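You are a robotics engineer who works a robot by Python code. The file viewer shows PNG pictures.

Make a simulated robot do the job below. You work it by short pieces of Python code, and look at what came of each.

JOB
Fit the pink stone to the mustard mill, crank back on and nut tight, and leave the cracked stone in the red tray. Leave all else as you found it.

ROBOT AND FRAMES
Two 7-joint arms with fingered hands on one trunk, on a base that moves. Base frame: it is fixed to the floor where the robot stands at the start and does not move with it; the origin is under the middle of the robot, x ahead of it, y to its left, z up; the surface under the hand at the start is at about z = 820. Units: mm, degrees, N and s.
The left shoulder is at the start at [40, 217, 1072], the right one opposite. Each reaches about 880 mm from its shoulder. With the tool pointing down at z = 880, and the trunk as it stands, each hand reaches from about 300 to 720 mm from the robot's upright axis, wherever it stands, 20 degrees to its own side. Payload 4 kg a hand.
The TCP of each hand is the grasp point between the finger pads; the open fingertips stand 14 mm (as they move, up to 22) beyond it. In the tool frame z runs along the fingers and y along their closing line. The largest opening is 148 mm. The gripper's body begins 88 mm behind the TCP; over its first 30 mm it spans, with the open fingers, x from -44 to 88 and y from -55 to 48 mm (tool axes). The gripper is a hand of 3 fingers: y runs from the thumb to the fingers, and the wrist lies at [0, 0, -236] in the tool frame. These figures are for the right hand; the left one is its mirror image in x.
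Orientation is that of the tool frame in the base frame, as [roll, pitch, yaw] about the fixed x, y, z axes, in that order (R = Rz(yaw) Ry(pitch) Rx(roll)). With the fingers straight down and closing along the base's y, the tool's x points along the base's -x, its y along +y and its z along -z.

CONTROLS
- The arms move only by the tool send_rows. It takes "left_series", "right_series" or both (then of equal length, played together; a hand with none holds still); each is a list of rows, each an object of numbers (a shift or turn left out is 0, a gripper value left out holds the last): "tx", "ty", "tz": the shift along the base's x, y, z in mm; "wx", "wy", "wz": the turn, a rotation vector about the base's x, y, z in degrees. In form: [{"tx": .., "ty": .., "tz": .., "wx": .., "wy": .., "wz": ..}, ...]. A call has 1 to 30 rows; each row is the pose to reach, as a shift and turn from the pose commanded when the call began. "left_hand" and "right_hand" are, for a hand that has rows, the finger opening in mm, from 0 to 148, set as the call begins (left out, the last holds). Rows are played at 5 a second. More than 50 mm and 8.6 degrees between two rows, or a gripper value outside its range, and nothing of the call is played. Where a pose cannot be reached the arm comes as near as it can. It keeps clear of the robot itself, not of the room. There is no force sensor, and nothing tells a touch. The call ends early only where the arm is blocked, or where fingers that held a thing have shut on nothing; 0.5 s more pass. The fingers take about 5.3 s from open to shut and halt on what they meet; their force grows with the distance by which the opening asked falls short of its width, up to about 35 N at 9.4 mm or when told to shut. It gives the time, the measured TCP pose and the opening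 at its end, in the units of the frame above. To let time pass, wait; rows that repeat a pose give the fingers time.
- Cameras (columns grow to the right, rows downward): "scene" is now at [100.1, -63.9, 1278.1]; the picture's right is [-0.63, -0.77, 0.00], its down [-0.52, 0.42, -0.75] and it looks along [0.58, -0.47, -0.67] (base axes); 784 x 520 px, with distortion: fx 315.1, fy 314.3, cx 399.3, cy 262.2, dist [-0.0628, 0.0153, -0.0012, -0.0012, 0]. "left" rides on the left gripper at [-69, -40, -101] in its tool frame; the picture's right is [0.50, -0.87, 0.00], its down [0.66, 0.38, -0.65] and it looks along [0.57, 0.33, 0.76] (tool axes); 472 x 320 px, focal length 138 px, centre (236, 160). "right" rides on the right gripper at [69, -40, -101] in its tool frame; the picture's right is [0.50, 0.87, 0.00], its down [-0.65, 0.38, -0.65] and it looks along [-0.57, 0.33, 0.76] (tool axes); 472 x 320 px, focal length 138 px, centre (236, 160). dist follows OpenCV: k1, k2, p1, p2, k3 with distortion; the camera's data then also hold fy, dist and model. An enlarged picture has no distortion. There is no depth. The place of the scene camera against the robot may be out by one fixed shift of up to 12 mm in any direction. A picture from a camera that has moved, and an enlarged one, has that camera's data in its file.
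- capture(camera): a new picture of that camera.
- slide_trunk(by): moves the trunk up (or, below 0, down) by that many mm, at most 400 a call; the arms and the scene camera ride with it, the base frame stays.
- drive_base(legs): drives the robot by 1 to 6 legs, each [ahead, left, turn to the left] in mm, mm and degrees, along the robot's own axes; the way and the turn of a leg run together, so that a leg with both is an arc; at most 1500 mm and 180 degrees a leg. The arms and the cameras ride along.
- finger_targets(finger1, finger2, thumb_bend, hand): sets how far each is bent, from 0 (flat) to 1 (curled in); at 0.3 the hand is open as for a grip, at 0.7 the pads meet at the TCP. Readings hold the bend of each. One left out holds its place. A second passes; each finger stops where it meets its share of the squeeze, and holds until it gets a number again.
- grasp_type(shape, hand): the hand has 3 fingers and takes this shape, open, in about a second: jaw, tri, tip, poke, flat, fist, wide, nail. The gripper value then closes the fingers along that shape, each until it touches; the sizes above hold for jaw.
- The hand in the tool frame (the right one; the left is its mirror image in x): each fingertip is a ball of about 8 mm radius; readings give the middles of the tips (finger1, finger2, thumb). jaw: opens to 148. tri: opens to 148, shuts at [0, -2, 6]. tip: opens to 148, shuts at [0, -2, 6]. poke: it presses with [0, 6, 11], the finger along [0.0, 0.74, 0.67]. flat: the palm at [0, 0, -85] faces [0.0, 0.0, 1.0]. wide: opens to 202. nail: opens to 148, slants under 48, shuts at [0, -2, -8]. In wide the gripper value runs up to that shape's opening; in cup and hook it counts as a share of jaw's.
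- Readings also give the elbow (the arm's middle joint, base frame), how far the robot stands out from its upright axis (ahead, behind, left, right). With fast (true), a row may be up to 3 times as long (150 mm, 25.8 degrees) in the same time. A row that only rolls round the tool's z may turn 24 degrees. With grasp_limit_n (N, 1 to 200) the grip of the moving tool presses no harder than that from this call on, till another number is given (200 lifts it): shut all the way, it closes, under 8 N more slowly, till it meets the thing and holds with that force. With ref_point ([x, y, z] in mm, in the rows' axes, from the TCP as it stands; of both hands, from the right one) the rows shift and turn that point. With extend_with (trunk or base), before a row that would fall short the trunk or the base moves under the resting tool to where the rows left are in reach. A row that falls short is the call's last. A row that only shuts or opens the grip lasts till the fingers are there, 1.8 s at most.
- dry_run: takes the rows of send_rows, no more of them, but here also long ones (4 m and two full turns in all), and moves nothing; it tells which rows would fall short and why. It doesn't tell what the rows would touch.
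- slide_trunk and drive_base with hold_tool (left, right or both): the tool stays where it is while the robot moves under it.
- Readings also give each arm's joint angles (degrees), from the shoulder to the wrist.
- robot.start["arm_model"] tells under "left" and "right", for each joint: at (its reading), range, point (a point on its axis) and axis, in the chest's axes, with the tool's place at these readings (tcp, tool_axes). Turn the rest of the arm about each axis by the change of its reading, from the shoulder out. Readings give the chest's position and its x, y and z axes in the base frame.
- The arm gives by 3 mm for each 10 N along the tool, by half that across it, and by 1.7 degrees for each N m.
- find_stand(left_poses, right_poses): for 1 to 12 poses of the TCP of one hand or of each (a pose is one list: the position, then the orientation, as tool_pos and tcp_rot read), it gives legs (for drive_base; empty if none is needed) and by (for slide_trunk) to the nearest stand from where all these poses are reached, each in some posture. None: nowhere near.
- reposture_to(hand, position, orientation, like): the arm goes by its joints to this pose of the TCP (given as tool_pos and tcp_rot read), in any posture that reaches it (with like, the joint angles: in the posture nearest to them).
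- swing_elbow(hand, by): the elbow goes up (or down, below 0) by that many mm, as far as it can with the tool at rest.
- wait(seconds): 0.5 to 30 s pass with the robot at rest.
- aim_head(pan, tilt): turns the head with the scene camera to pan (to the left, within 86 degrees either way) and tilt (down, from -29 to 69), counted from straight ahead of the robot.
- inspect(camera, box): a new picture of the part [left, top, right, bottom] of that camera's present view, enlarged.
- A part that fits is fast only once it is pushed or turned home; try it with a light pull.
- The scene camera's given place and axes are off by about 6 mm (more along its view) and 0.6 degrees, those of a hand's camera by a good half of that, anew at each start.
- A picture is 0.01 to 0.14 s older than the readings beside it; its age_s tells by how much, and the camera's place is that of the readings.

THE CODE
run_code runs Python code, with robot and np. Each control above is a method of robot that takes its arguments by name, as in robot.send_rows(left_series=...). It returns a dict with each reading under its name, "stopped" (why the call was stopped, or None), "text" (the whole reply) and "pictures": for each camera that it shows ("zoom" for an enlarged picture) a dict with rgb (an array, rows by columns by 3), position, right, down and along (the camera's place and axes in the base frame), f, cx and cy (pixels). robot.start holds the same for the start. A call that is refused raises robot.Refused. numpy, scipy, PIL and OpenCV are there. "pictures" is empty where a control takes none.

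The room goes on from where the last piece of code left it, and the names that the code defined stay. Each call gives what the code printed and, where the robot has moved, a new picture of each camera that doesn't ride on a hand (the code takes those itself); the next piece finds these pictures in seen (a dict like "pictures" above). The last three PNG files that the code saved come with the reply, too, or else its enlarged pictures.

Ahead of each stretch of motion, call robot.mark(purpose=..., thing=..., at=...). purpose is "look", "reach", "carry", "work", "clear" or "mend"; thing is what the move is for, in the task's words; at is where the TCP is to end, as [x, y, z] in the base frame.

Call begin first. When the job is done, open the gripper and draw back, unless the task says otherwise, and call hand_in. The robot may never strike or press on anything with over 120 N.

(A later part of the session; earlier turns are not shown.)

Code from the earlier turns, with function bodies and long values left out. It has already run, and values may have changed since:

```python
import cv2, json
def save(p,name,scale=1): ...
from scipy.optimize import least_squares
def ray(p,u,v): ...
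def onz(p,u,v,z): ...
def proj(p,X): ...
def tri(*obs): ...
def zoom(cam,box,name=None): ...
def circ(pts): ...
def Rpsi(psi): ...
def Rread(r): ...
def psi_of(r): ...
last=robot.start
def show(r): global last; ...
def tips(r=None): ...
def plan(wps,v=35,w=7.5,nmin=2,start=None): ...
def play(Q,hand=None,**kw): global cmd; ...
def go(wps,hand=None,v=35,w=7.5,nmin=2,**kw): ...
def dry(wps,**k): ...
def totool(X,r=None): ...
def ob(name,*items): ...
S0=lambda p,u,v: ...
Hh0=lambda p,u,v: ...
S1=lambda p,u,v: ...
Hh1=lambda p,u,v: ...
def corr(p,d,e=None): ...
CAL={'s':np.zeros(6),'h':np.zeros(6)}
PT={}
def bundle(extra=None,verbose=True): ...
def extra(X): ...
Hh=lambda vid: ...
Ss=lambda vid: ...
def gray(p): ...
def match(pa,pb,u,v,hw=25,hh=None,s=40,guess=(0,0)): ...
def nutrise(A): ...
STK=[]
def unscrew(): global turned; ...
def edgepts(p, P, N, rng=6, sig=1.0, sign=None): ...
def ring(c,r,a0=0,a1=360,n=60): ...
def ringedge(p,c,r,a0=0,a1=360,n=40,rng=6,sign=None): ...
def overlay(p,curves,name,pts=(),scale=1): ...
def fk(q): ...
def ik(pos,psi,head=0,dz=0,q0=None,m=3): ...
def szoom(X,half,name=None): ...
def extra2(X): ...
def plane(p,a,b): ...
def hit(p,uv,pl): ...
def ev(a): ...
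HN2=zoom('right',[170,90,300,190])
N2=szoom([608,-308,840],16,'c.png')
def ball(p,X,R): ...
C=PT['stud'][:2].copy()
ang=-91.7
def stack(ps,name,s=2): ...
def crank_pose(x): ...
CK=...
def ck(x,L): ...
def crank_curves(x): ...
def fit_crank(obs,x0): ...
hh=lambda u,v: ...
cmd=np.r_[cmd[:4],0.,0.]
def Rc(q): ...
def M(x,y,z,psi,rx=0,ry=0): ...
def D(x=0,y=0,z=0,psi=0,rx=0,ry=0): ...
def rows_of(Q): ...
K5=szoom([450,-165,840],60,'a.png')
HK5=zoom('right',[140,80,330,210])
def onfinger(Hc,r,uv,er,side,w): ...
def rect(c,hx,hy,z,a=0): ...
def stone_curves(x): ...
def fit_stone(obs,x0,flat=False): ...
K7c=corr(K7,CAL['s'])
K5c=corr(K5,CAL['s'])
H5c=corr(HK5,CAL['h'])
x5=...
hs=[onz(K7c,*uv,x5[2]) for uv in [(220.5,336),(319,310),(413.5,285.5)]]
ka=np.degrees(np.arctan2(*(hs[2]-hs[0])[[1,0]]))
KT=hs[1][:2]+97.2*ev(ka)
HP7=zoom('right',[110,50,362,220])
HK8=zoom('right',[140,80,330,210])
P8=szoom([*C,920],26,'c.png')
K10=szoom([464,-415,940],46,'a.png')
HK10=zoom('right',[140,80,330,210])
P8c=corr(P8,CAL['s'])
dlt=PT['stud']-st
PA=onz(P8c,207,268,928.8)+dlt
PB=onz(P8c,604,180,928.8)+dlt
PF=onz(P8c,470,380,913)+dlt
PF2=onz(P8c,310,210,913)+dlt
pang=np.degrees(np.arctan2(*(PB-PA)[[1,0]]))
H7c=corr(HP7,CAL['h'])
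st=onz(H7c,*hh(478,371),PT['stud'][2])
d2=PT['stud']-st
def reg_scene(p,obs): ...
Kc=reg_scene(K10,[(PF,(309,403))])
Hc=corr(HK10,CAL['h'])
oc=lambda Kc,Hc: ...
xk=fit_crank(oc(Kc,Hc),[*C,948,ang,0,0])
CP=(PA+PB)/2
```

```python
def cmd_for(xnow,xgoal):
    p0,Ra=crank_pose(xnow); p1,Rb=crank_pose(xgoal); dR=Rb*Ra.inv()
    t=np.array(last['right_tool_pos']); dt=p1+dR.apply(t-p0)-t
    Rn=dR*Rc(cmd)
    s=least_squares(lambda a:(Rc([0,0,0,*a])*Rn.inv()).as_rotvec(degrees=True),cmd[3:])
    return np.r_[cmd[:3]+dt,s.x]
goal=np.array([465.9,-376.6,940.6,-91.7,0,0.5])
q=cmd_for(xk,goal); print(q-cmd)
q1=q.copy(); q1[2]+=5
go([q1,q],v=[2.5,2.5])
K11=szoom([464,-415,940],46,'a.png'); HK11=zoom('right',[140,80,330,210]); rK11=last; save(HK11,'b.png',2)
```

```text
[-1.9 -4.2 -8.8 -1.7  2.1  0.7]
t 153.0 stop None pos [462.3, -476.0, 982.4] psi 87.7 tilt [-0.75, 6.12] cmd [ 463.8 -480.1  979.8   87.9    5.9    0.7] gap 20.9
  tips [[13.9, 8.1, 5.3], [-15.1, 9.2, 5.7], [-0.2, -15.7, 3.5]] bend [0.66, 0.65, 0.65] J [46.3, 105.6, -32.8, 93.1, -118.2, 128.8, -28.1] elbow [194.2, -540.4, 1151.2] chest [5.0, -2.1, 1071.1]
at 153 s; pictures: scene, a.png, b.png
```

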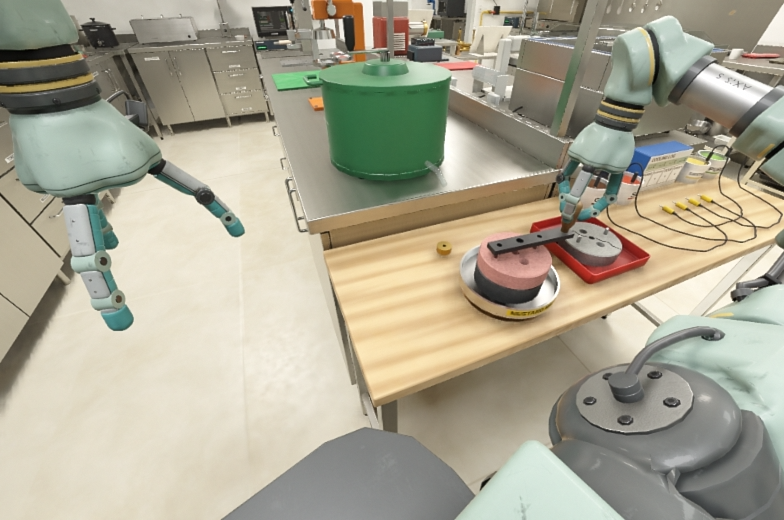

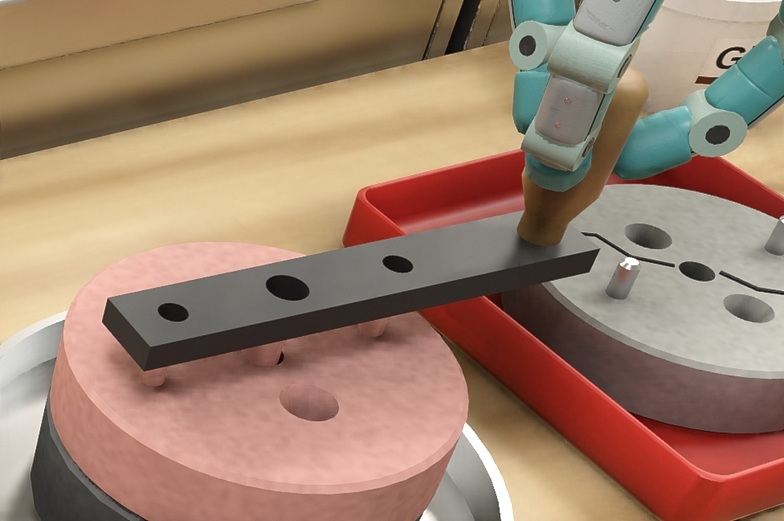

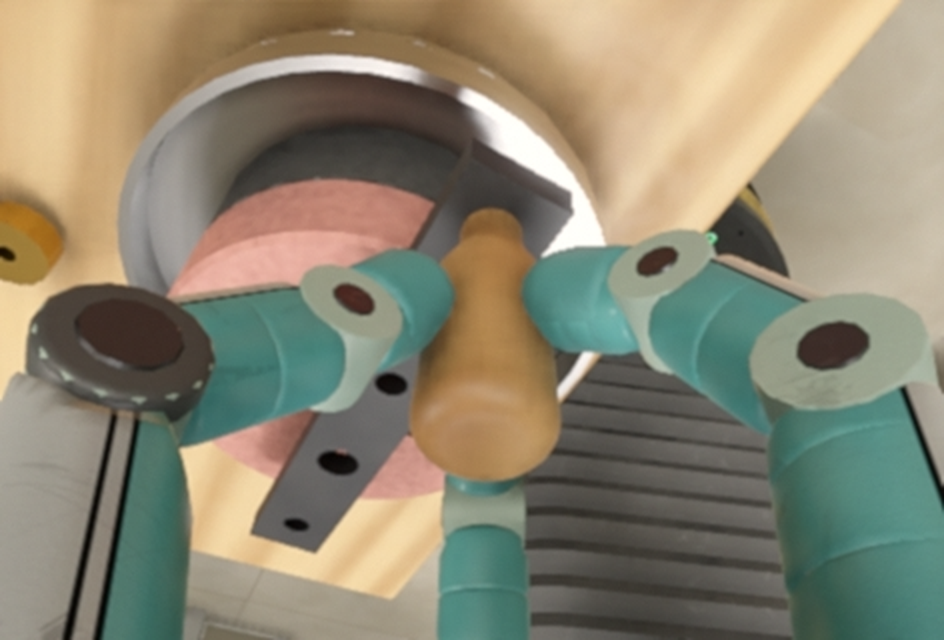

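```python
print(match(K10,K11,309,403,35,22))
Kc=reg_scene(K11,[(PF,(309,403))]); Hc=corr(HK11,CAL['h'])
o=[(Kc,'h1',(173,312)),(Kc,'h0',(287,287.5)),(Kc,'h2',(398,264)),(Kc,'c1',(108,298)),(Kc,'c2',(151,347)),(Kc,'e2',(600,249)),(Hc,'h0',hh(338,462)),(Hc,'h1',hh(296,524)),(Hc,'h2',hh(391.5,384)),(Hc,'c1',hh(251,532)),(Hc,'c2',hh(316,552)),(Hc,'e2',hh(572,211))]
xk=fit_crank(o,goal); print(xk)
print(ck(xk,[[-41.8,0,-10],[0,0,-10],[41.8,0,-10]]))
overlay(Hc,crank_curves(xk)+[ring([*CP[:2],911],65),ring([*CP[:2],883],65),ring([*C,862],95),[PT['nutT']]],'b.png',scale=2)
```

```text
[-0.11, 0.02, 0.98]
scene shift [0.4 1.4]
res [-0.7 -0.9 -0.6 -0.6 -1.2 -0.4 -0.3 -1.7 -0.5 -1.4 -1.2 -0.4  1.3 -0.7
  2.  -1.1  0.6 -1.2  0.8  0.2  1.6 -0.5  0.3  1.2] sd [0.16, 0.18, 0.17, 0.13, 0.18, 1.22]
[ 464.7 -376.4  941.7  -91.5    0.5    0.7]
[[ 465.9 -334.6  932.1]
 [ 464.8 -376.4  931.7]
 [ 463.8 -418.1  931.3]]
at 153 s; pictures: b.png
```

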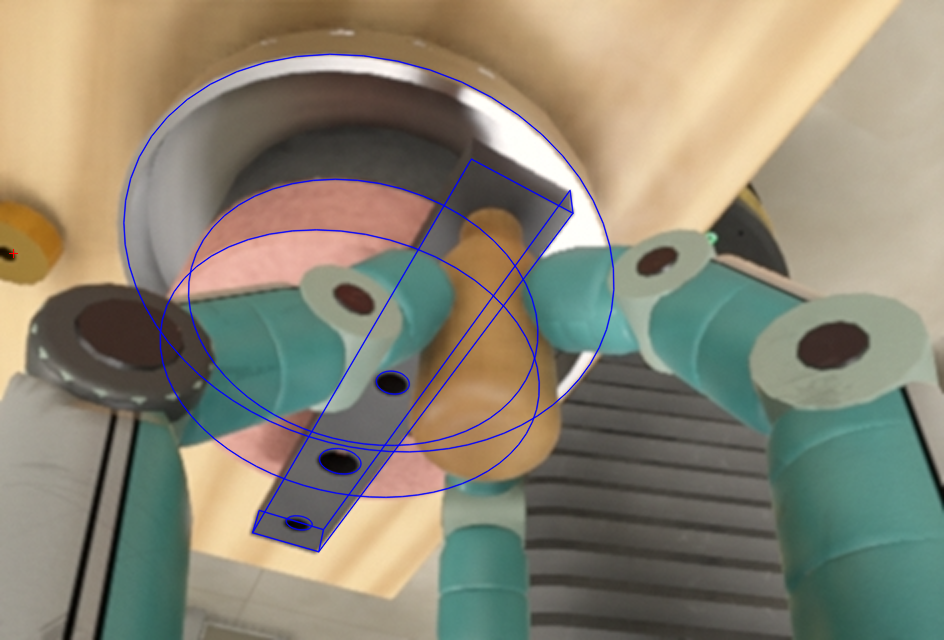

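```python
go([D(x=1.2,y=-0.2,z=-1.5,psi=-0.2),D(x=1.2,y=-0.2,z=-12,psi=-0.2)],v=[1.8,2.2])
K12=szoom([464,-415,940],46,'a.png'); HK12=zoom('right',[140,80,330,210]); rK12=last; save(HK12,'b.png',2)
```

```text
t 155.2 stop None pos [463.4, -478.0, 969.6] psi 87.7 tilt [-0.65, 6.22] cmd [ 465.  -480.3  967.8   87.7    5.9    0.7] gap 20.9
  tips [[13.9, 8.1, 5.3], [-15.1, 9.2, 5.7], [-0.2, -15.7, 3.5]] bend [0.66, 0.65, 0.65] J [48.4, 105.4, -36.3, 93.9, -117.1, 126.1, -26.5] elbow [192.7, -537.7, 1142.4] chest [5.0, -2.1, 1071.1]
at 155 s; pictures: scene, a.png, b.png
```

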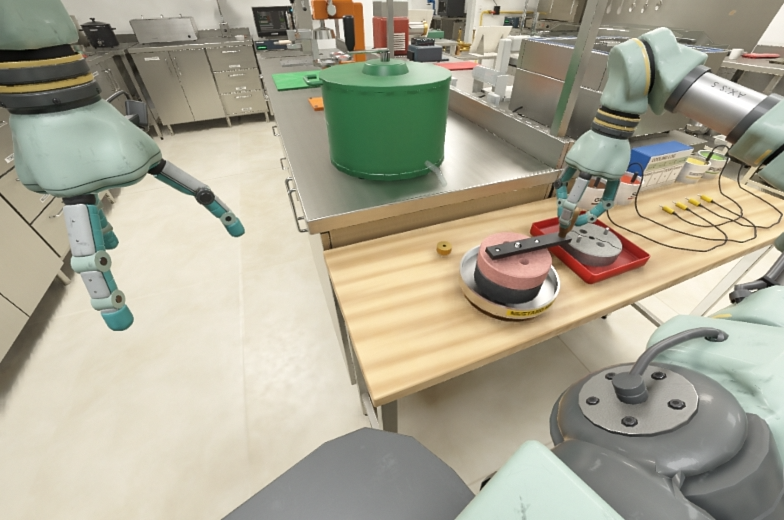

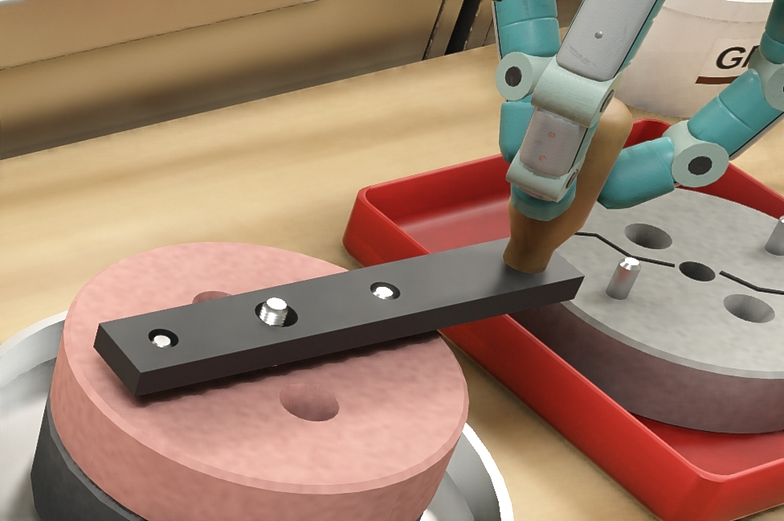

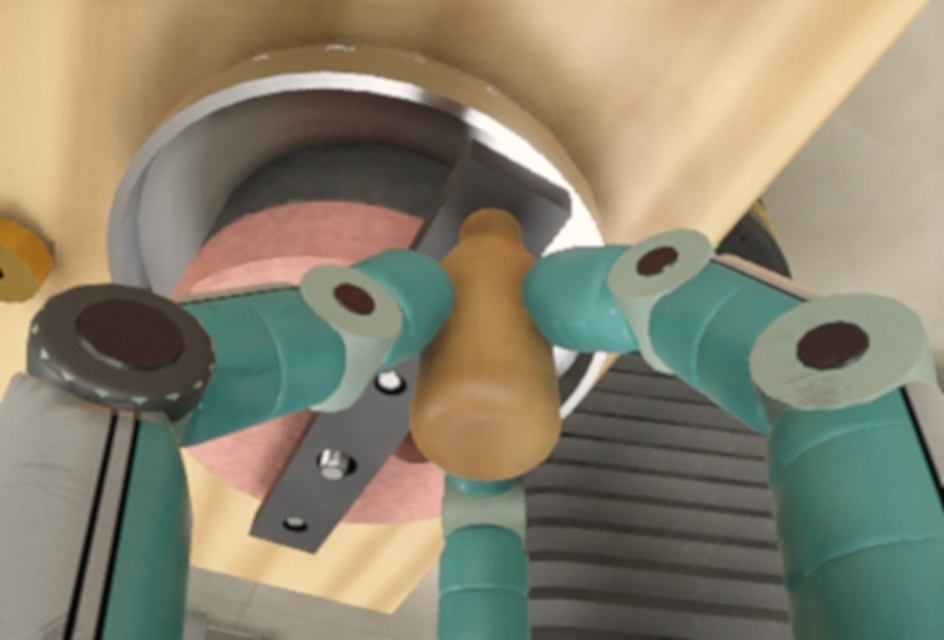

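```python
go([D(y=1.6,z=-7.6,rx=-2.2)],v=2.5)
robot.mark(purpose='clear',thing='crank',at=[464,-474,1010])
play([cmd,cmd,cmd],hand=52)
K13=szoom([464,-400,925],34); HK13=zoom('right',[140,80,330,210]); rK13=last; save(HK13,'b.png',2)
overlay(reg_scene(K13,[(PF,proj(corr(K13,CAL['s']),PF)[0]+[.4,1.6])]),crank_curves([465.9,-376.6,922.7,-91.7,0,0])[:3],'a.png')
N3=szoom([608,-308,840],16); print(match(N2,N3,412,270,40),onz(corr(N3,CAL['s']),*(np.array([412,269.5])+match(N2,N3,412,270,40)[:2]),843.5))
```

```text
t 157.0 stop None pos [463.4, -475.3, 963.3] psi 87.5 tilt [-0.81, 4.43] cmd [ 465.  -478.7  960.2   87.7    3.7    0.7] gap 21.1
  tips [[14.3, 9.1, 5.5], [-15.1, 9.6, 5.6], [-0.2, -15.7, 3.5]] bend [0.66, 0.65, 0.65] J [48.4, 105.3, -37.1, 95.7, -118.0, 125.0, -24.2] elbow [192.7, -537.7, 1142.4] chest [4.7, -2.2, 1071.1]
t 158.6 stop None pos [463.0, -476.3, 962.4] psi 87.5 tilt [-0.63, 3.93] cmd [ 465.  -478.7  960.2   87.7    3.7    0.7] gap 52.5
  tips [[28.6, 17.5, 6.0], [-29.4, 17.5, 6.0], [-0.1, -33.5, 6.4]] bend [0.56, 0.56, 0.56] J [50.0, 105.0, -38.0, 96.4, -119.4, 125.9, -24.2] elbow [192.2, -541.8, 1138.4] chest [4.4, -1.8, 1070.9]
scene shift [0.4 1.6]
[-0.32, -4.38, 1.0] [ 603.7 -307.1  843.5]
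at 159 s; pictures: scene, b.png, a.png
```

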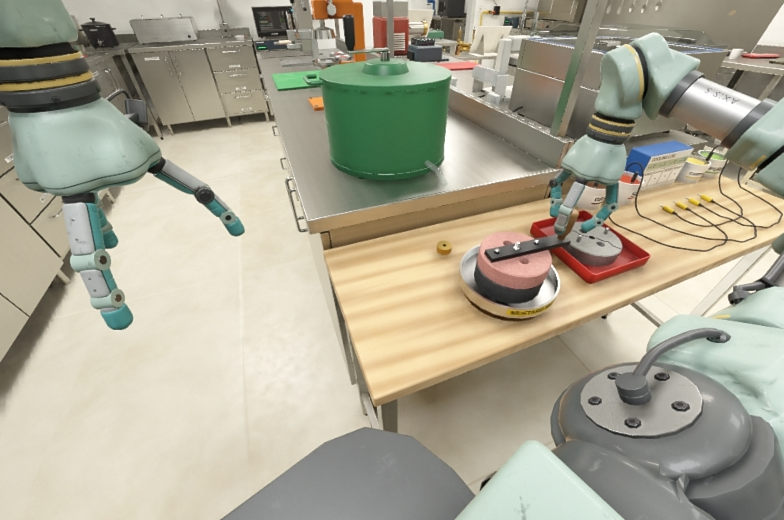

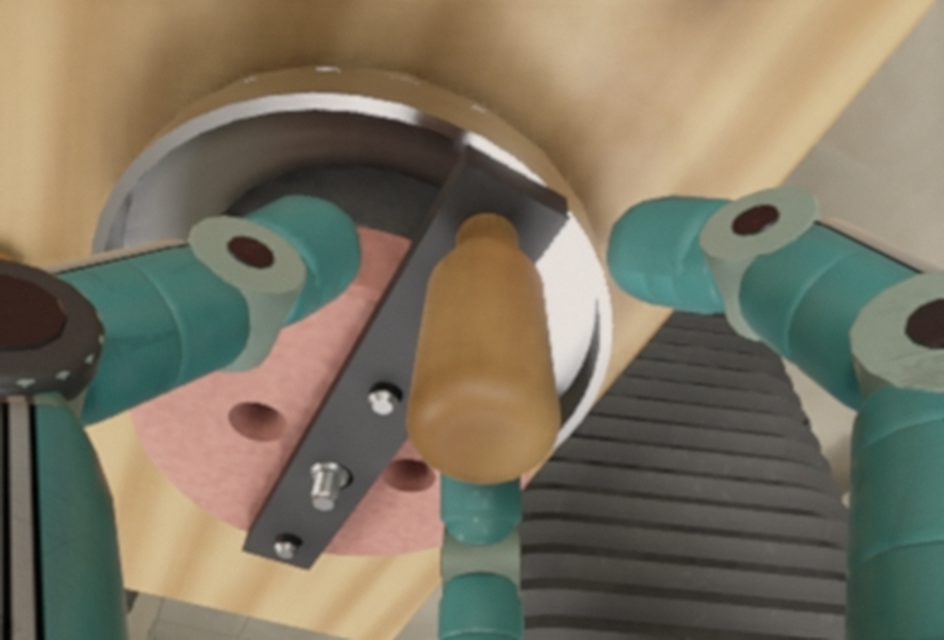

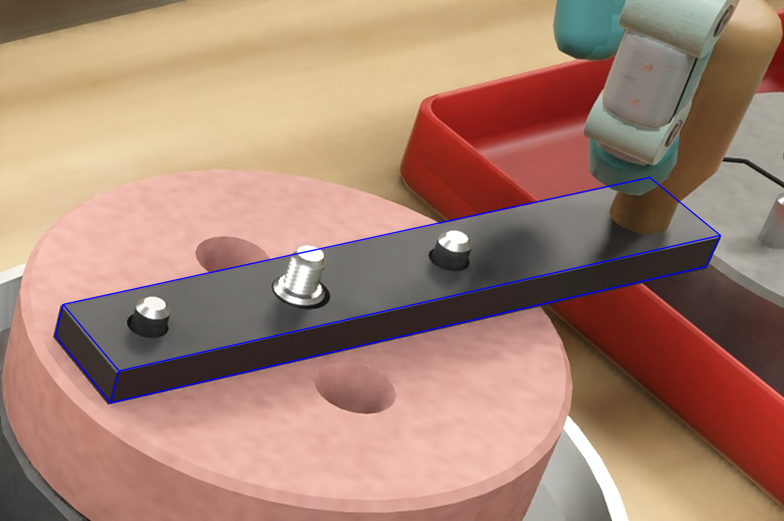

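```python
OFF=np.array([-2.3,2.6,2.2,-0.2,0,0])
robot.mark(purpose='reach',thing='nut',at=[607.3,-308.4,841])
go([M(464,-475,1006,96),M(520,-420,1010,150),M(600,-320,945,215),M(607.3,-308.4,885,230),M(607.3,-308.4,841.2,230)],v=[16,35,35,28,14],w=8,hand=50)
N4=szoom([608,-308,840],24,'a.png'); HN4=zoom('right',[170,90,300,190]); rN4=last
stack([HN2,HN4],'c.png'); print(match(HN2,HN4,237,203,22,s=25))
S_ref=szoom([*C,932],20,'b.png')
```

```text
t 164.4 stop None pos [607.6, -308.3, 840.5] psi -130.0 tilt [-0.06, -0.08] cmd [ 609.6 -311.   839.   230.2    0.     0. ] gap 48.8
  tips [[28.6, 17.5, 6.0], [-29.3, 16.1, 6.2], [-0.2, -32.7, 6.1]] bend [0.56, 0.56, 0.57] J [-50.2, 118.6, 30.6, 88.7, -93.5, 81.0, -129.0] elbow [370.6, -428.8, 1176.1] chest [5.6, -0.9, 1071.0]
[0.82, 2.02, 1.0]
at 164 s; pictures: scene, a.png, c.png, b.png
```

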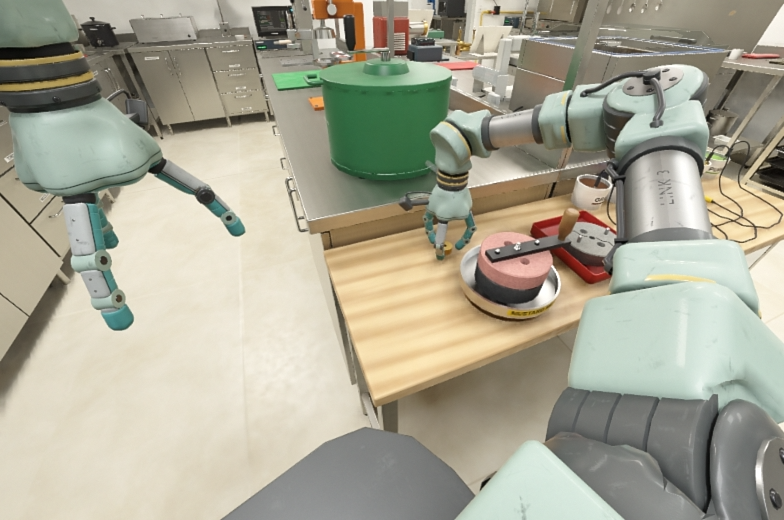

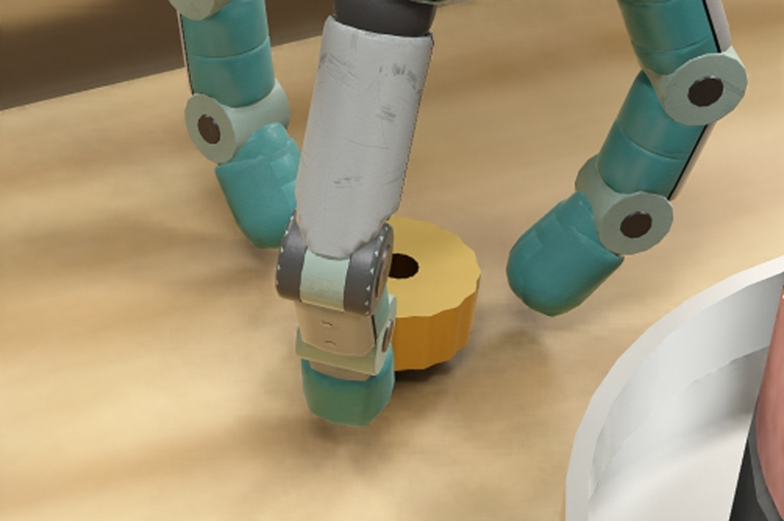

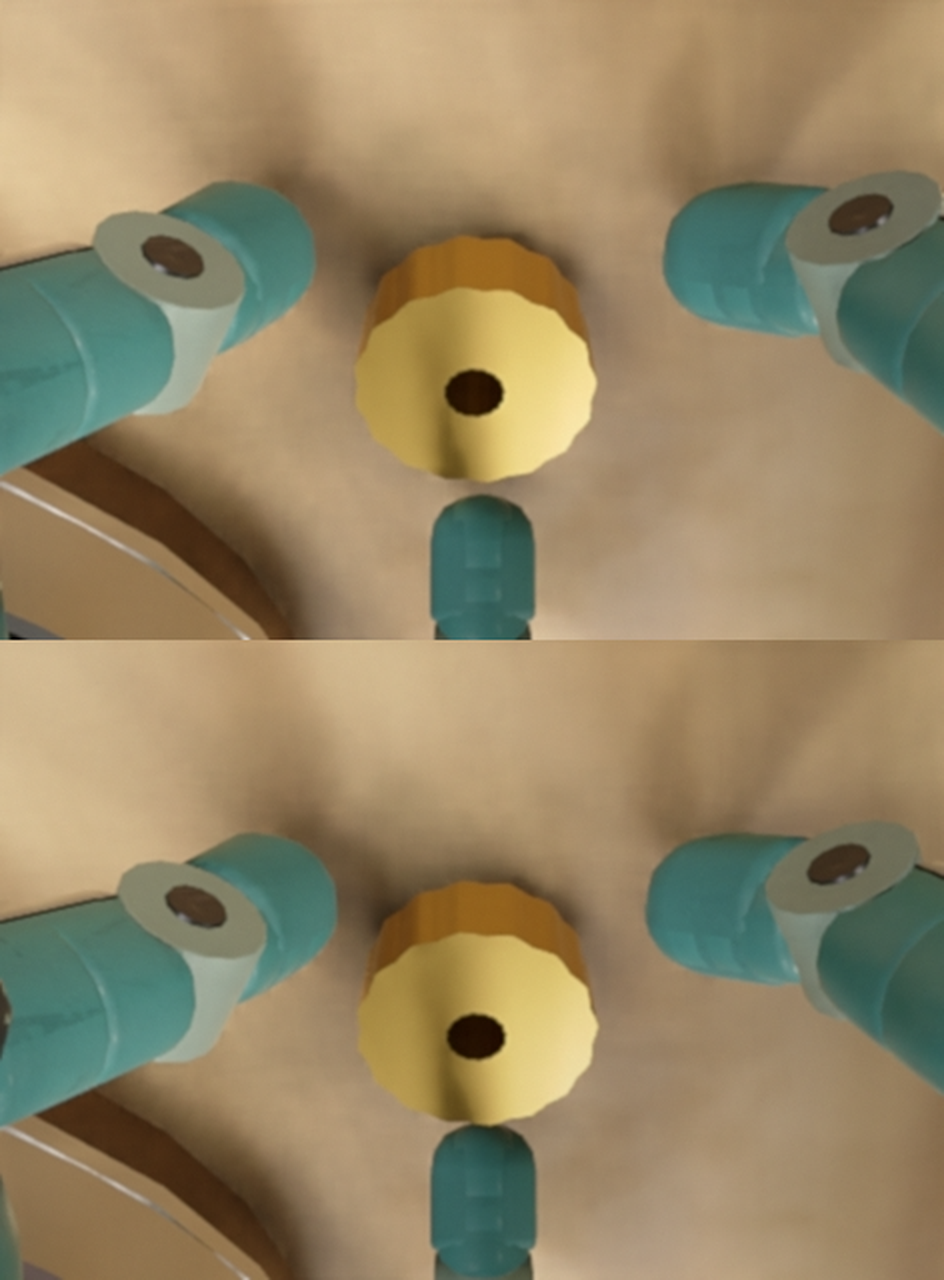

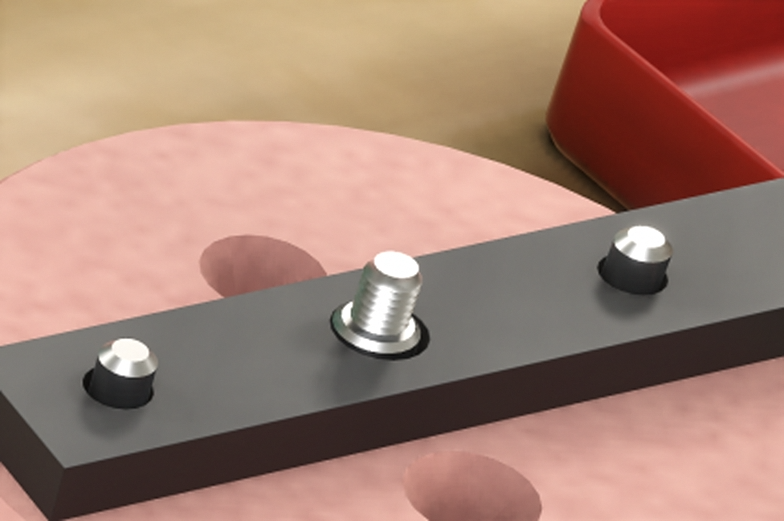

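```python
play([D(z=-0.6)],hand=20,grasp_limit_n=18)
HN5=zoom('right',[170,90,300,190])
robot.mark(purpose='carry',thing='nut',at=[*C,947])
OFF=np.array([-1.4,3.0,2.1,-0.2,0,0])
go([D(z=15),M(600,-312,935,233),M(535,-345,976,241),M(*C,972,248),M(*C,956,248)],v=[9,30,30,24,6])
N6=szoom([*C,940],20,'a.png'); HN6=zoom('right',[170,80,300,180]); rN6=last
stack([HN5,HN6],'c.png')
```

```text
t 165.3 stop None pos [607.8, -307.1, 840.5] psi -130.0 tilt [-0.06, -0.08] cmd [ 609.6 -311.   838.4  230.2    0.     0. ] gap 32.6
  tips [[18.7, 10.8, 4.4], [-20.0, 11.1, 5.6], [-0.4, -22.2, 4.9]] bend [0.63, 0.63, 0.62] J [-50.2, 118.5, 30.6, 88.7, -93.5, 80.9, -129.0] elbow [371.8, -429.7, 1172.9] chest [5.7, -1.0, 1071.0]
t 168.9 stop None pos [465.3, -375.8, 956.6] psi -112.2 tilt [-0.39, -0.16] cmd [ 467.3 -379.1  953.9  248.2    0.     0. ] gap 32.2
  tips [[18.8, 10.2, 3.4], [-20.0, 11.1, 5.6], [-0.2, -20.8, 4.7]] bend [0.64, 0.63, 0.62] J [22.0, 103.5, -10.6, 112.2, -114.0, 118.7, -158.7] elbow [229.8, -523.9, 1157.8] chest [4.0, -1.3, 1071.5]
at 169 s; pictures: scene, a.png, c.png
```

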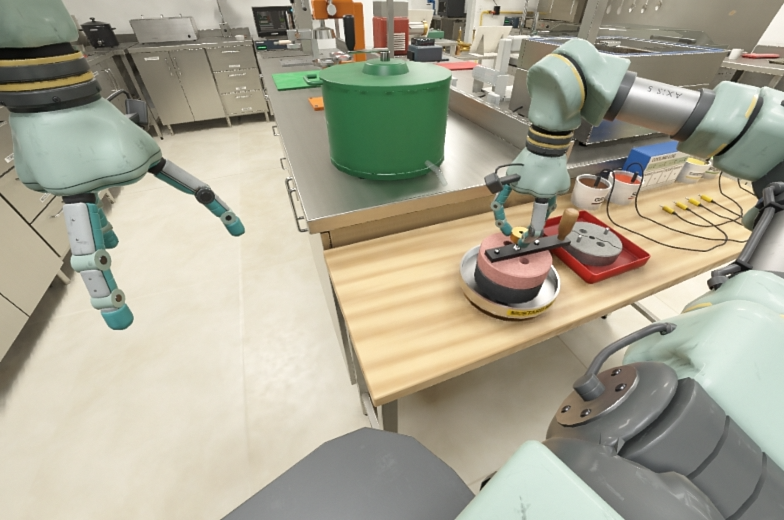

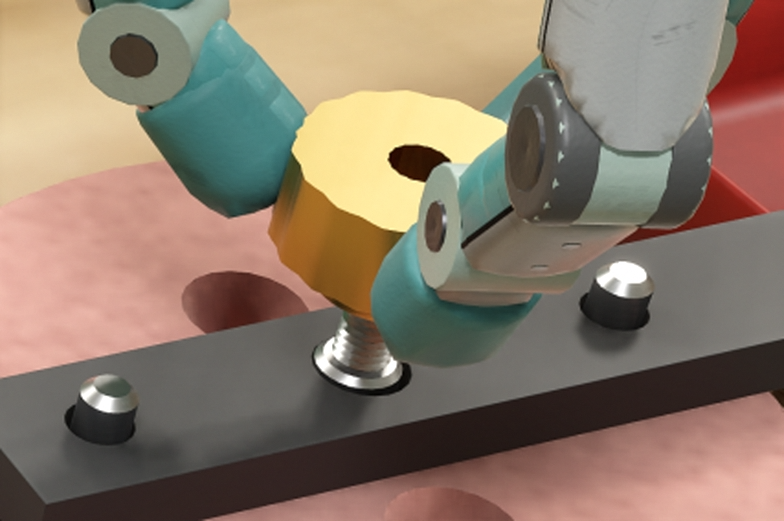

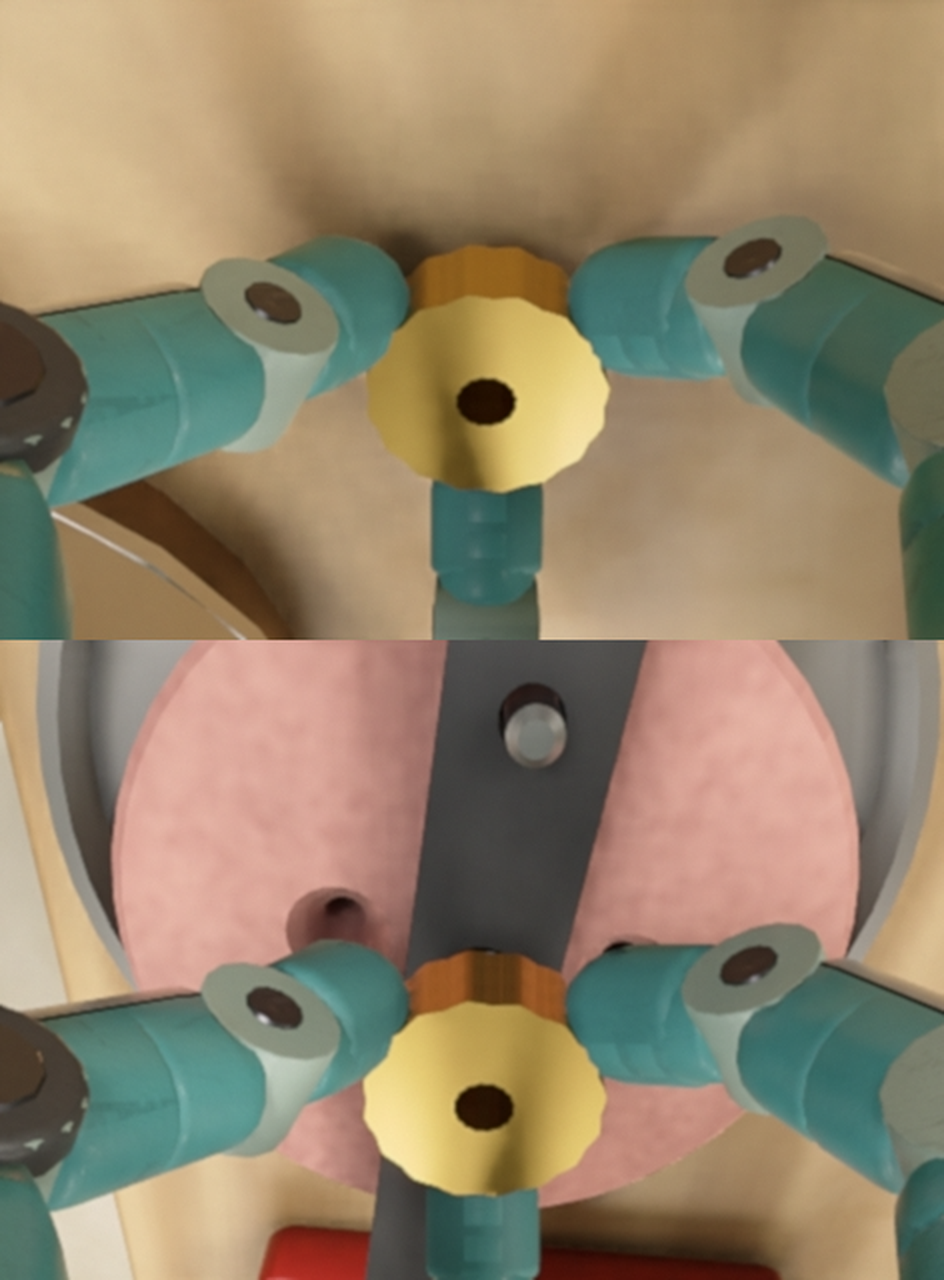

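```python
Nc=reg_scene(N6,[(PA,(112,386)),(PB,(628,271))])
Hc=corr(HN6,CAL['h']); print('pinA pred',proj(Hc,PA)*2+.5,'seen',(536,100))
Hc2=dict(Hc); d=hh(536,100)-proj(Hc,PA)[0]; Hc2['cx']+=d[0]; Hc2['cy']+=d[1]
for H in (Hc,Hc2): print(tri((Nc,419,162),(H,*hh(484,468))))
X=tri((Nc,419,162),(Hc2,*hh(484,468)))[0]
def nut_curves(X): return [ring(X,16.8),ring(X,4.1),ring(X-[0,0,14.5],16.8)]
overlay(Nc,nut_curves(X)+[ring([*C,922],6)],'a.png'); overlay(Hc2,nut_curves(X)+[ring([*CP[:2],911],65),ring([*C,862],95)],'b.png',scale=2)
Ht=corr(STK[0][1],CAL['h']); Xt=onz(Ht,*hh(488,406),946.3); overlay(Ht,nut_curves(Xt),'c.png',scale=2)
```

```text
scene shift [0.3 2.3]
pinA pred [[533.8  98.4]] seen (536, 100)
(array([ 466.3, -375.9,  957.3]), [0.14438350203475386, 0.14438350203482125])
(array([ 465.9, -375.5,  957.7]), [0.09615792051617285, 0.09615792051642719])
at 169 s; pictures: a.png, b.png, c.png
```

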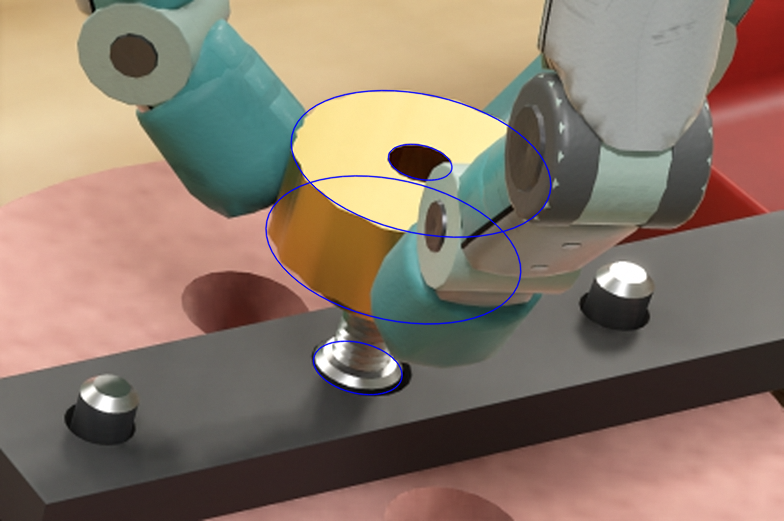

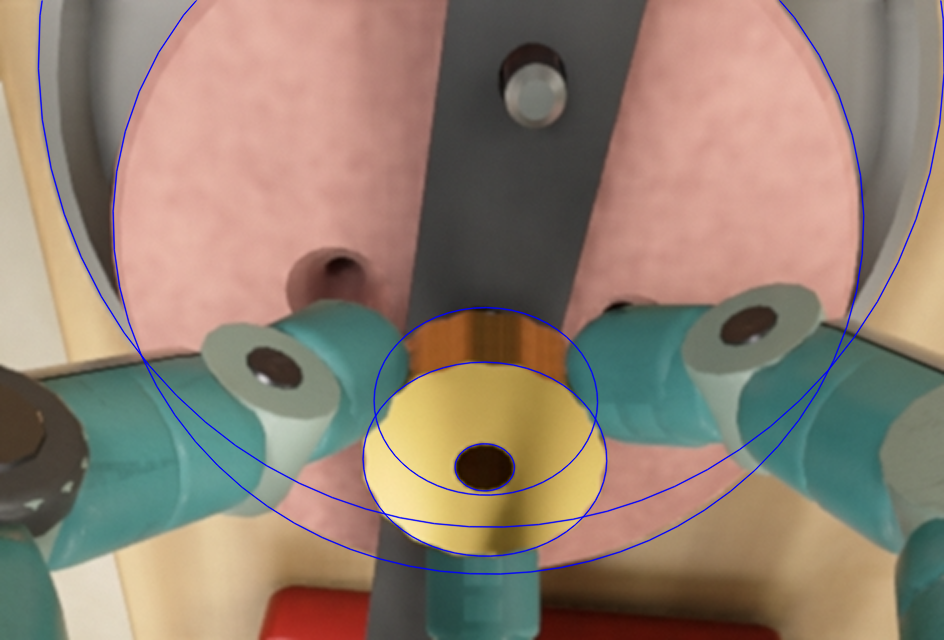

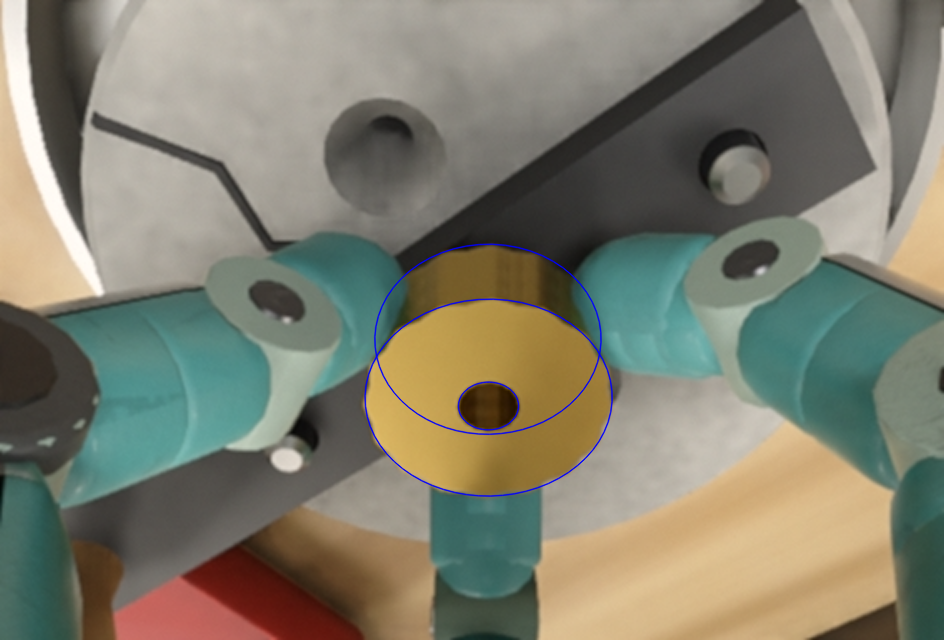

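```python
go([D(y=-0.2,z=-10)],v=2.5)
BOX=None
def nutview(name=None):
    global BOX
    if BOX is None:
        p=robot.capture(camera='scene')['pictures']['scene']; u,v=proj(corr(p,CAL['s']),[*C,936])[0]; BOX=[u-30,v-20,u+30,v+20]
    return zoom('scene',BOX,name)
N7=nutview(); HN7=zoom('right',[170,80,300,180]); rN7=last
def reg_pins(N):
    a=match(N6,N,105,412,38,s=60)
    return reg_scene(N,[(PA,np.array([112,386])+a[:2])]),a[2]
Nc,sc=reg_pins(N7); print(sc)
overlay(Nc,nut_curves(np.r_[C,949]),'a.png'); overlay(corr(HN7,CAL['h']),nut_curves(np.r_[C,949])+[[PA]],'b.png',scale=2)
```

```text
t 170.6 stop None pos [466.0, -376.4, 946.7] psi -112.2 tilt [-0.48, -0.13] cmd [ 467.3 -379.3  943.9  248.2    0.     0. ] gap 32.2
  tips [[18.8, 10.2, 3.4], [-18.7, 10.5, 6.0], [0.5, -22.3, 5.7]] bend [0.64, 0.63, 0.62] J [23.5, 103.0, -13.2, 112.6, -114.2, 117.4, -158.0] elbow [231.8, -524.6, 1153.8] chest [3.7, -1.0, 1071.6]
scene shift [0.  2.7]
0.94
at 171 s; pictures: scene, a.png, b.png
```

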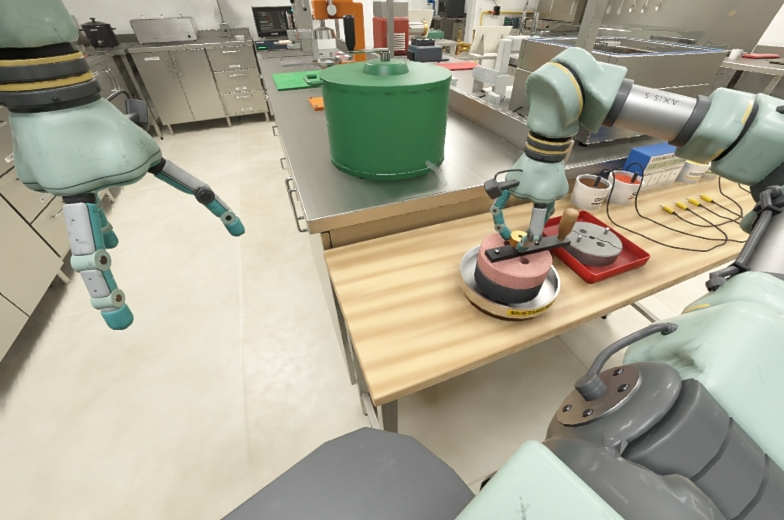

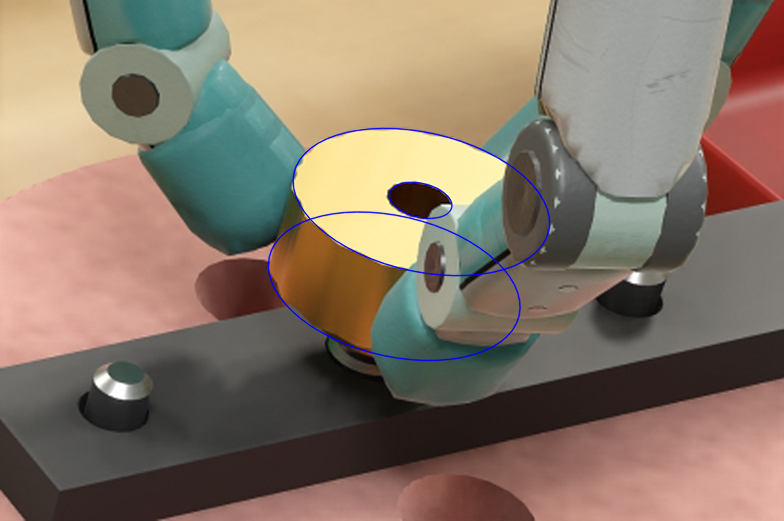

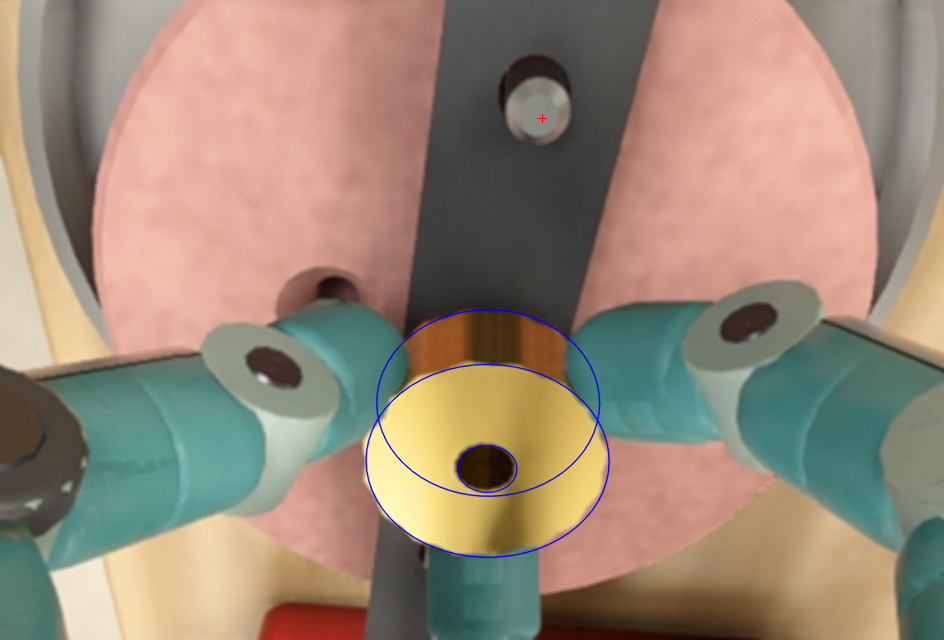

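```python
robot.mark(purpose='work',thing='nut',at=[*C,945])
SX,SY=467.5,-379.2
go([[SX,SY,cmd[2]-1.9,-70,0,0]],w=22); screwed=318
def hole_centre(N,guess):
    g=N['rgb'][...,1].astype(float); u,v=[int(round(a)) for a in guess]
    w=g[v-40:v+41,u-55:u+56]; th=(np.percentile(w,80)+np.percentile(w,5))/2
    n,lab,st,cen=cv2.connectedComponentsWithStats((w<th).astype(np.uint8)); k=lab[40,55]
    return cen[k]+[u-55,v-40],st[k]
def nut_z(N,zg):
    Nc,sc=reg_pins(N); uv,st=hole_centre(N,proj(Nc,[*C,zg])[0])
    s=least_squares(lambda z:proj(Nc,[*C,z[0]])[0]-uv,[zg]); print('nut top %.2f'%s.x[0],'resid',s.fun,'blob',st,'match',sc); return s.x[0]
N8=nutview('a.png'); HN8=zoom('right',[170,80,300,180]); stack([HN7,HN8],'c.png'); nut_z(N8,948)
```

```text
t 174.4 stop None pos [466.1, -377.3, 945.6] psi -70.1 tilt [-0.38, -0.14] cmd [ 467.5 -379.2  942.   -70.     0.     0. ] gap 32.2
  tips [[18.8, 10.2, 3.4], [-18.7, 10.5, 6.0], [0.5, -22.3, 5.7]] bend [0.64, 0.63, 0.62] J [51.7, 93.2, -31.5, 112.8, -132.9, 138.5, 149.5] elbow [245.5, -528.9, 1093.6] chest [3.8, -0.4, 1070.5]
scene shift [1.6 2.6]
nut top 948.54 resid [20.   6.4] blob [   0    0   85   71 3943] match 0.83
at 174 s; pictures: scene, a.png, c.png
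```

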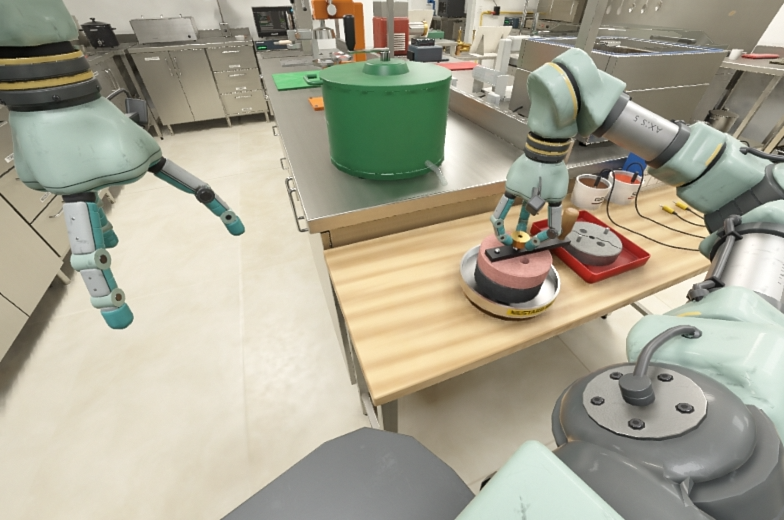

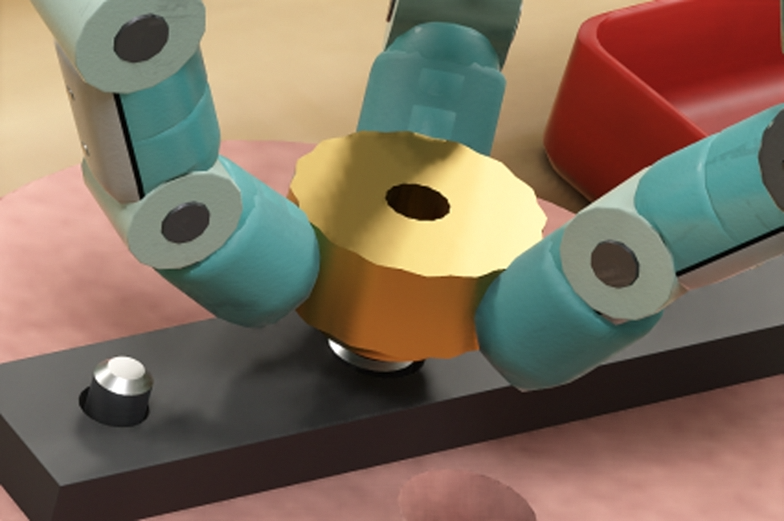

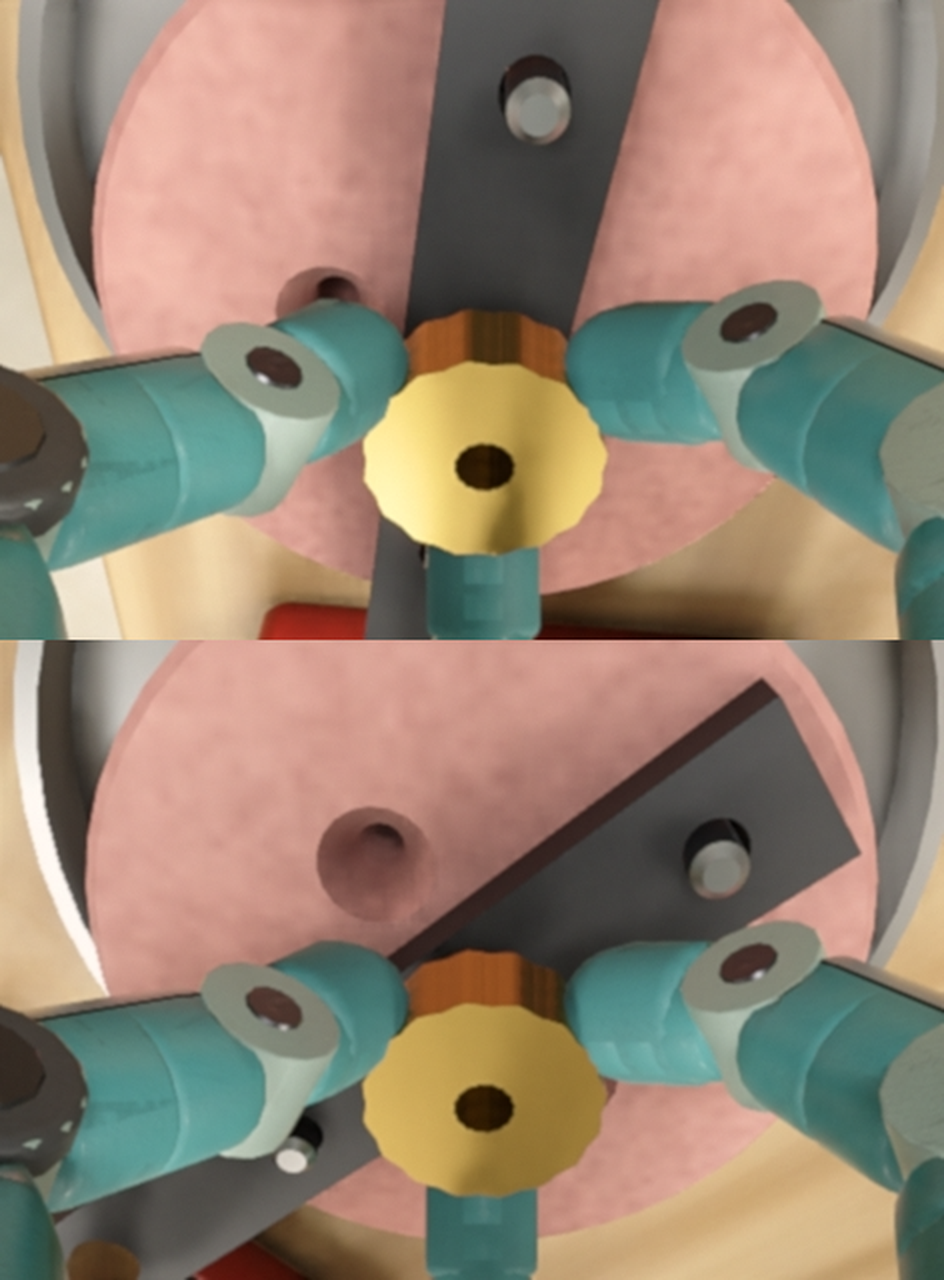

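```python
def hole_centre(N,guess):
    g=N['rgb'][...,1].astype(float); u,v=[int(round(a)) for a in guess]
    w=g[v-40:v+41,u-55:u+56]
    n,lab,st,cen=cv2.connectedComponentsWithStats((w<75).astype(np.uint8)); k=lab[40,55]
    return cen[k]+[u-55,v-40],st[k]
def reg_pins(N):
    a=match(N6,N,50,490,24,s=50)
    return reg_scene(N,[(PA,np.array([112,386])+a[:2])]),a[2]
nz=nut_z(N8,948)
def screw(a0=246,a1=-76,force=18,hand=20,w=23):
    global screwed,nz,NL,HL
    robot.mark(purpose='work',thing='nut',at=[*C,nz-3.6])
    play([D(z=0.6)],hand=44)
    go([[SX,SY,nz-4.4,a0,0,0]],w=23)
    play([cmd],hand=hand,grasp_limit_n=force)
    Ha=zoom('right',[170,80,300,180])
    go([[SX,SY,nz-4.7-(a0-a1)/360*1.25,a1,0,0]],w=w); screwed+=a0-a1
    NL=nutview('a.png'); HL=zoom('right',[170,80,300,180]); stack([Ha,HL],'c.png')
    print('screwed',screwed,'expected',949-screwed/360*1.25); nz=nut_z(NL,nz-1)
screw()
```

```text
scene shift [1.2 2.2]
nut top 947.75 resid [2.  0.6] blob [  21   22   65   37 1748] match 0.98
t 175.8 stop None pos [465.8, -376.5, 944.3] psi -70.3 tilt [-0.38, -0.13] cmd [ 467.5 -379.2  942.6  -70.     0.     0. ] gap 43.8
  tips [[24.9, 14.7, 5.4], [-25.1, 15.5, 6.1], [0.0, -29.3, 6.1]] bend [0.59, 0.59, 0.58] J [51.7, 93.1, -31.3, 112.7, -133.0, 138.6, 149.4] elbow [247.7, -526.9, 1091.3] chest [4.1, -3.2, 1070.5]
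t 179.5 stop None pos [466.1, -376.4, 944.7] psi -113.9 tilt [-0.26, -0.1] cmd [ 467.5 -379.2  943.4  246.     0.     0. ] gap 43.7
  tips [[24.9, 14.7, 5.4], [-26.1, 14.9, 6.6], [0.7, -29.4, 6.4]] bend [0.59, 0.58, 0.58] J [24.3, 102.3, -13.5, 112.9, -115.2, 118.1, -156.4] elbow [229.4, -528.2, 1147.3] chest [4.6, -0.8, 1071.3]
t 180.5 stop None pos [465.8, -376.5, 944.0] psi -114.0 tilt [-0.36, -0.06] cmd [ 467.5 -379.2  943.4  246.     0.     0. ] gap 32.9
  tips [[17.7, 10.5, 4.3], [-20.0, 10.3, 5.1], [-0.2, -22.8, 5.6]] bend [0.64, 0.63, 0.61] J [24.4, 102.3, -13.7, 112.9, -115.2, 118.1, -156.2] elbow [229.4, -528.2, 1147.3] chest [4.5, -1.1, 1071.3]
t 184.3 stop None pos [466.1, -376.1, 943.5] psi -75.9 tilt [-0.24, 0.15] cmd [ 467.5 -379.2  941.9  -76.     0.     0. ] gap 33.6
  tips [[18.8, 9.4, 3.7], [-19.0, 10.6, 4.6], [-0.2, -22.8, 5.6]] bend [0.64, 0.63, 0.61] J [53.9, 93.5, -34.3, 112.9, -131.5, 136.5, 156.5] elbow [245.9, -530.7, 1092.8] chest [5.7, -0.7, 1072.1]
screwed 640 expected 946.7777777777778
scene shift [0.  2.3]
nut top 946.72 resid [1.6 0.5] blob [  22   21   64   38 1811] match 0.99
at 184 s; pictures: scene, a.png, c.png
```

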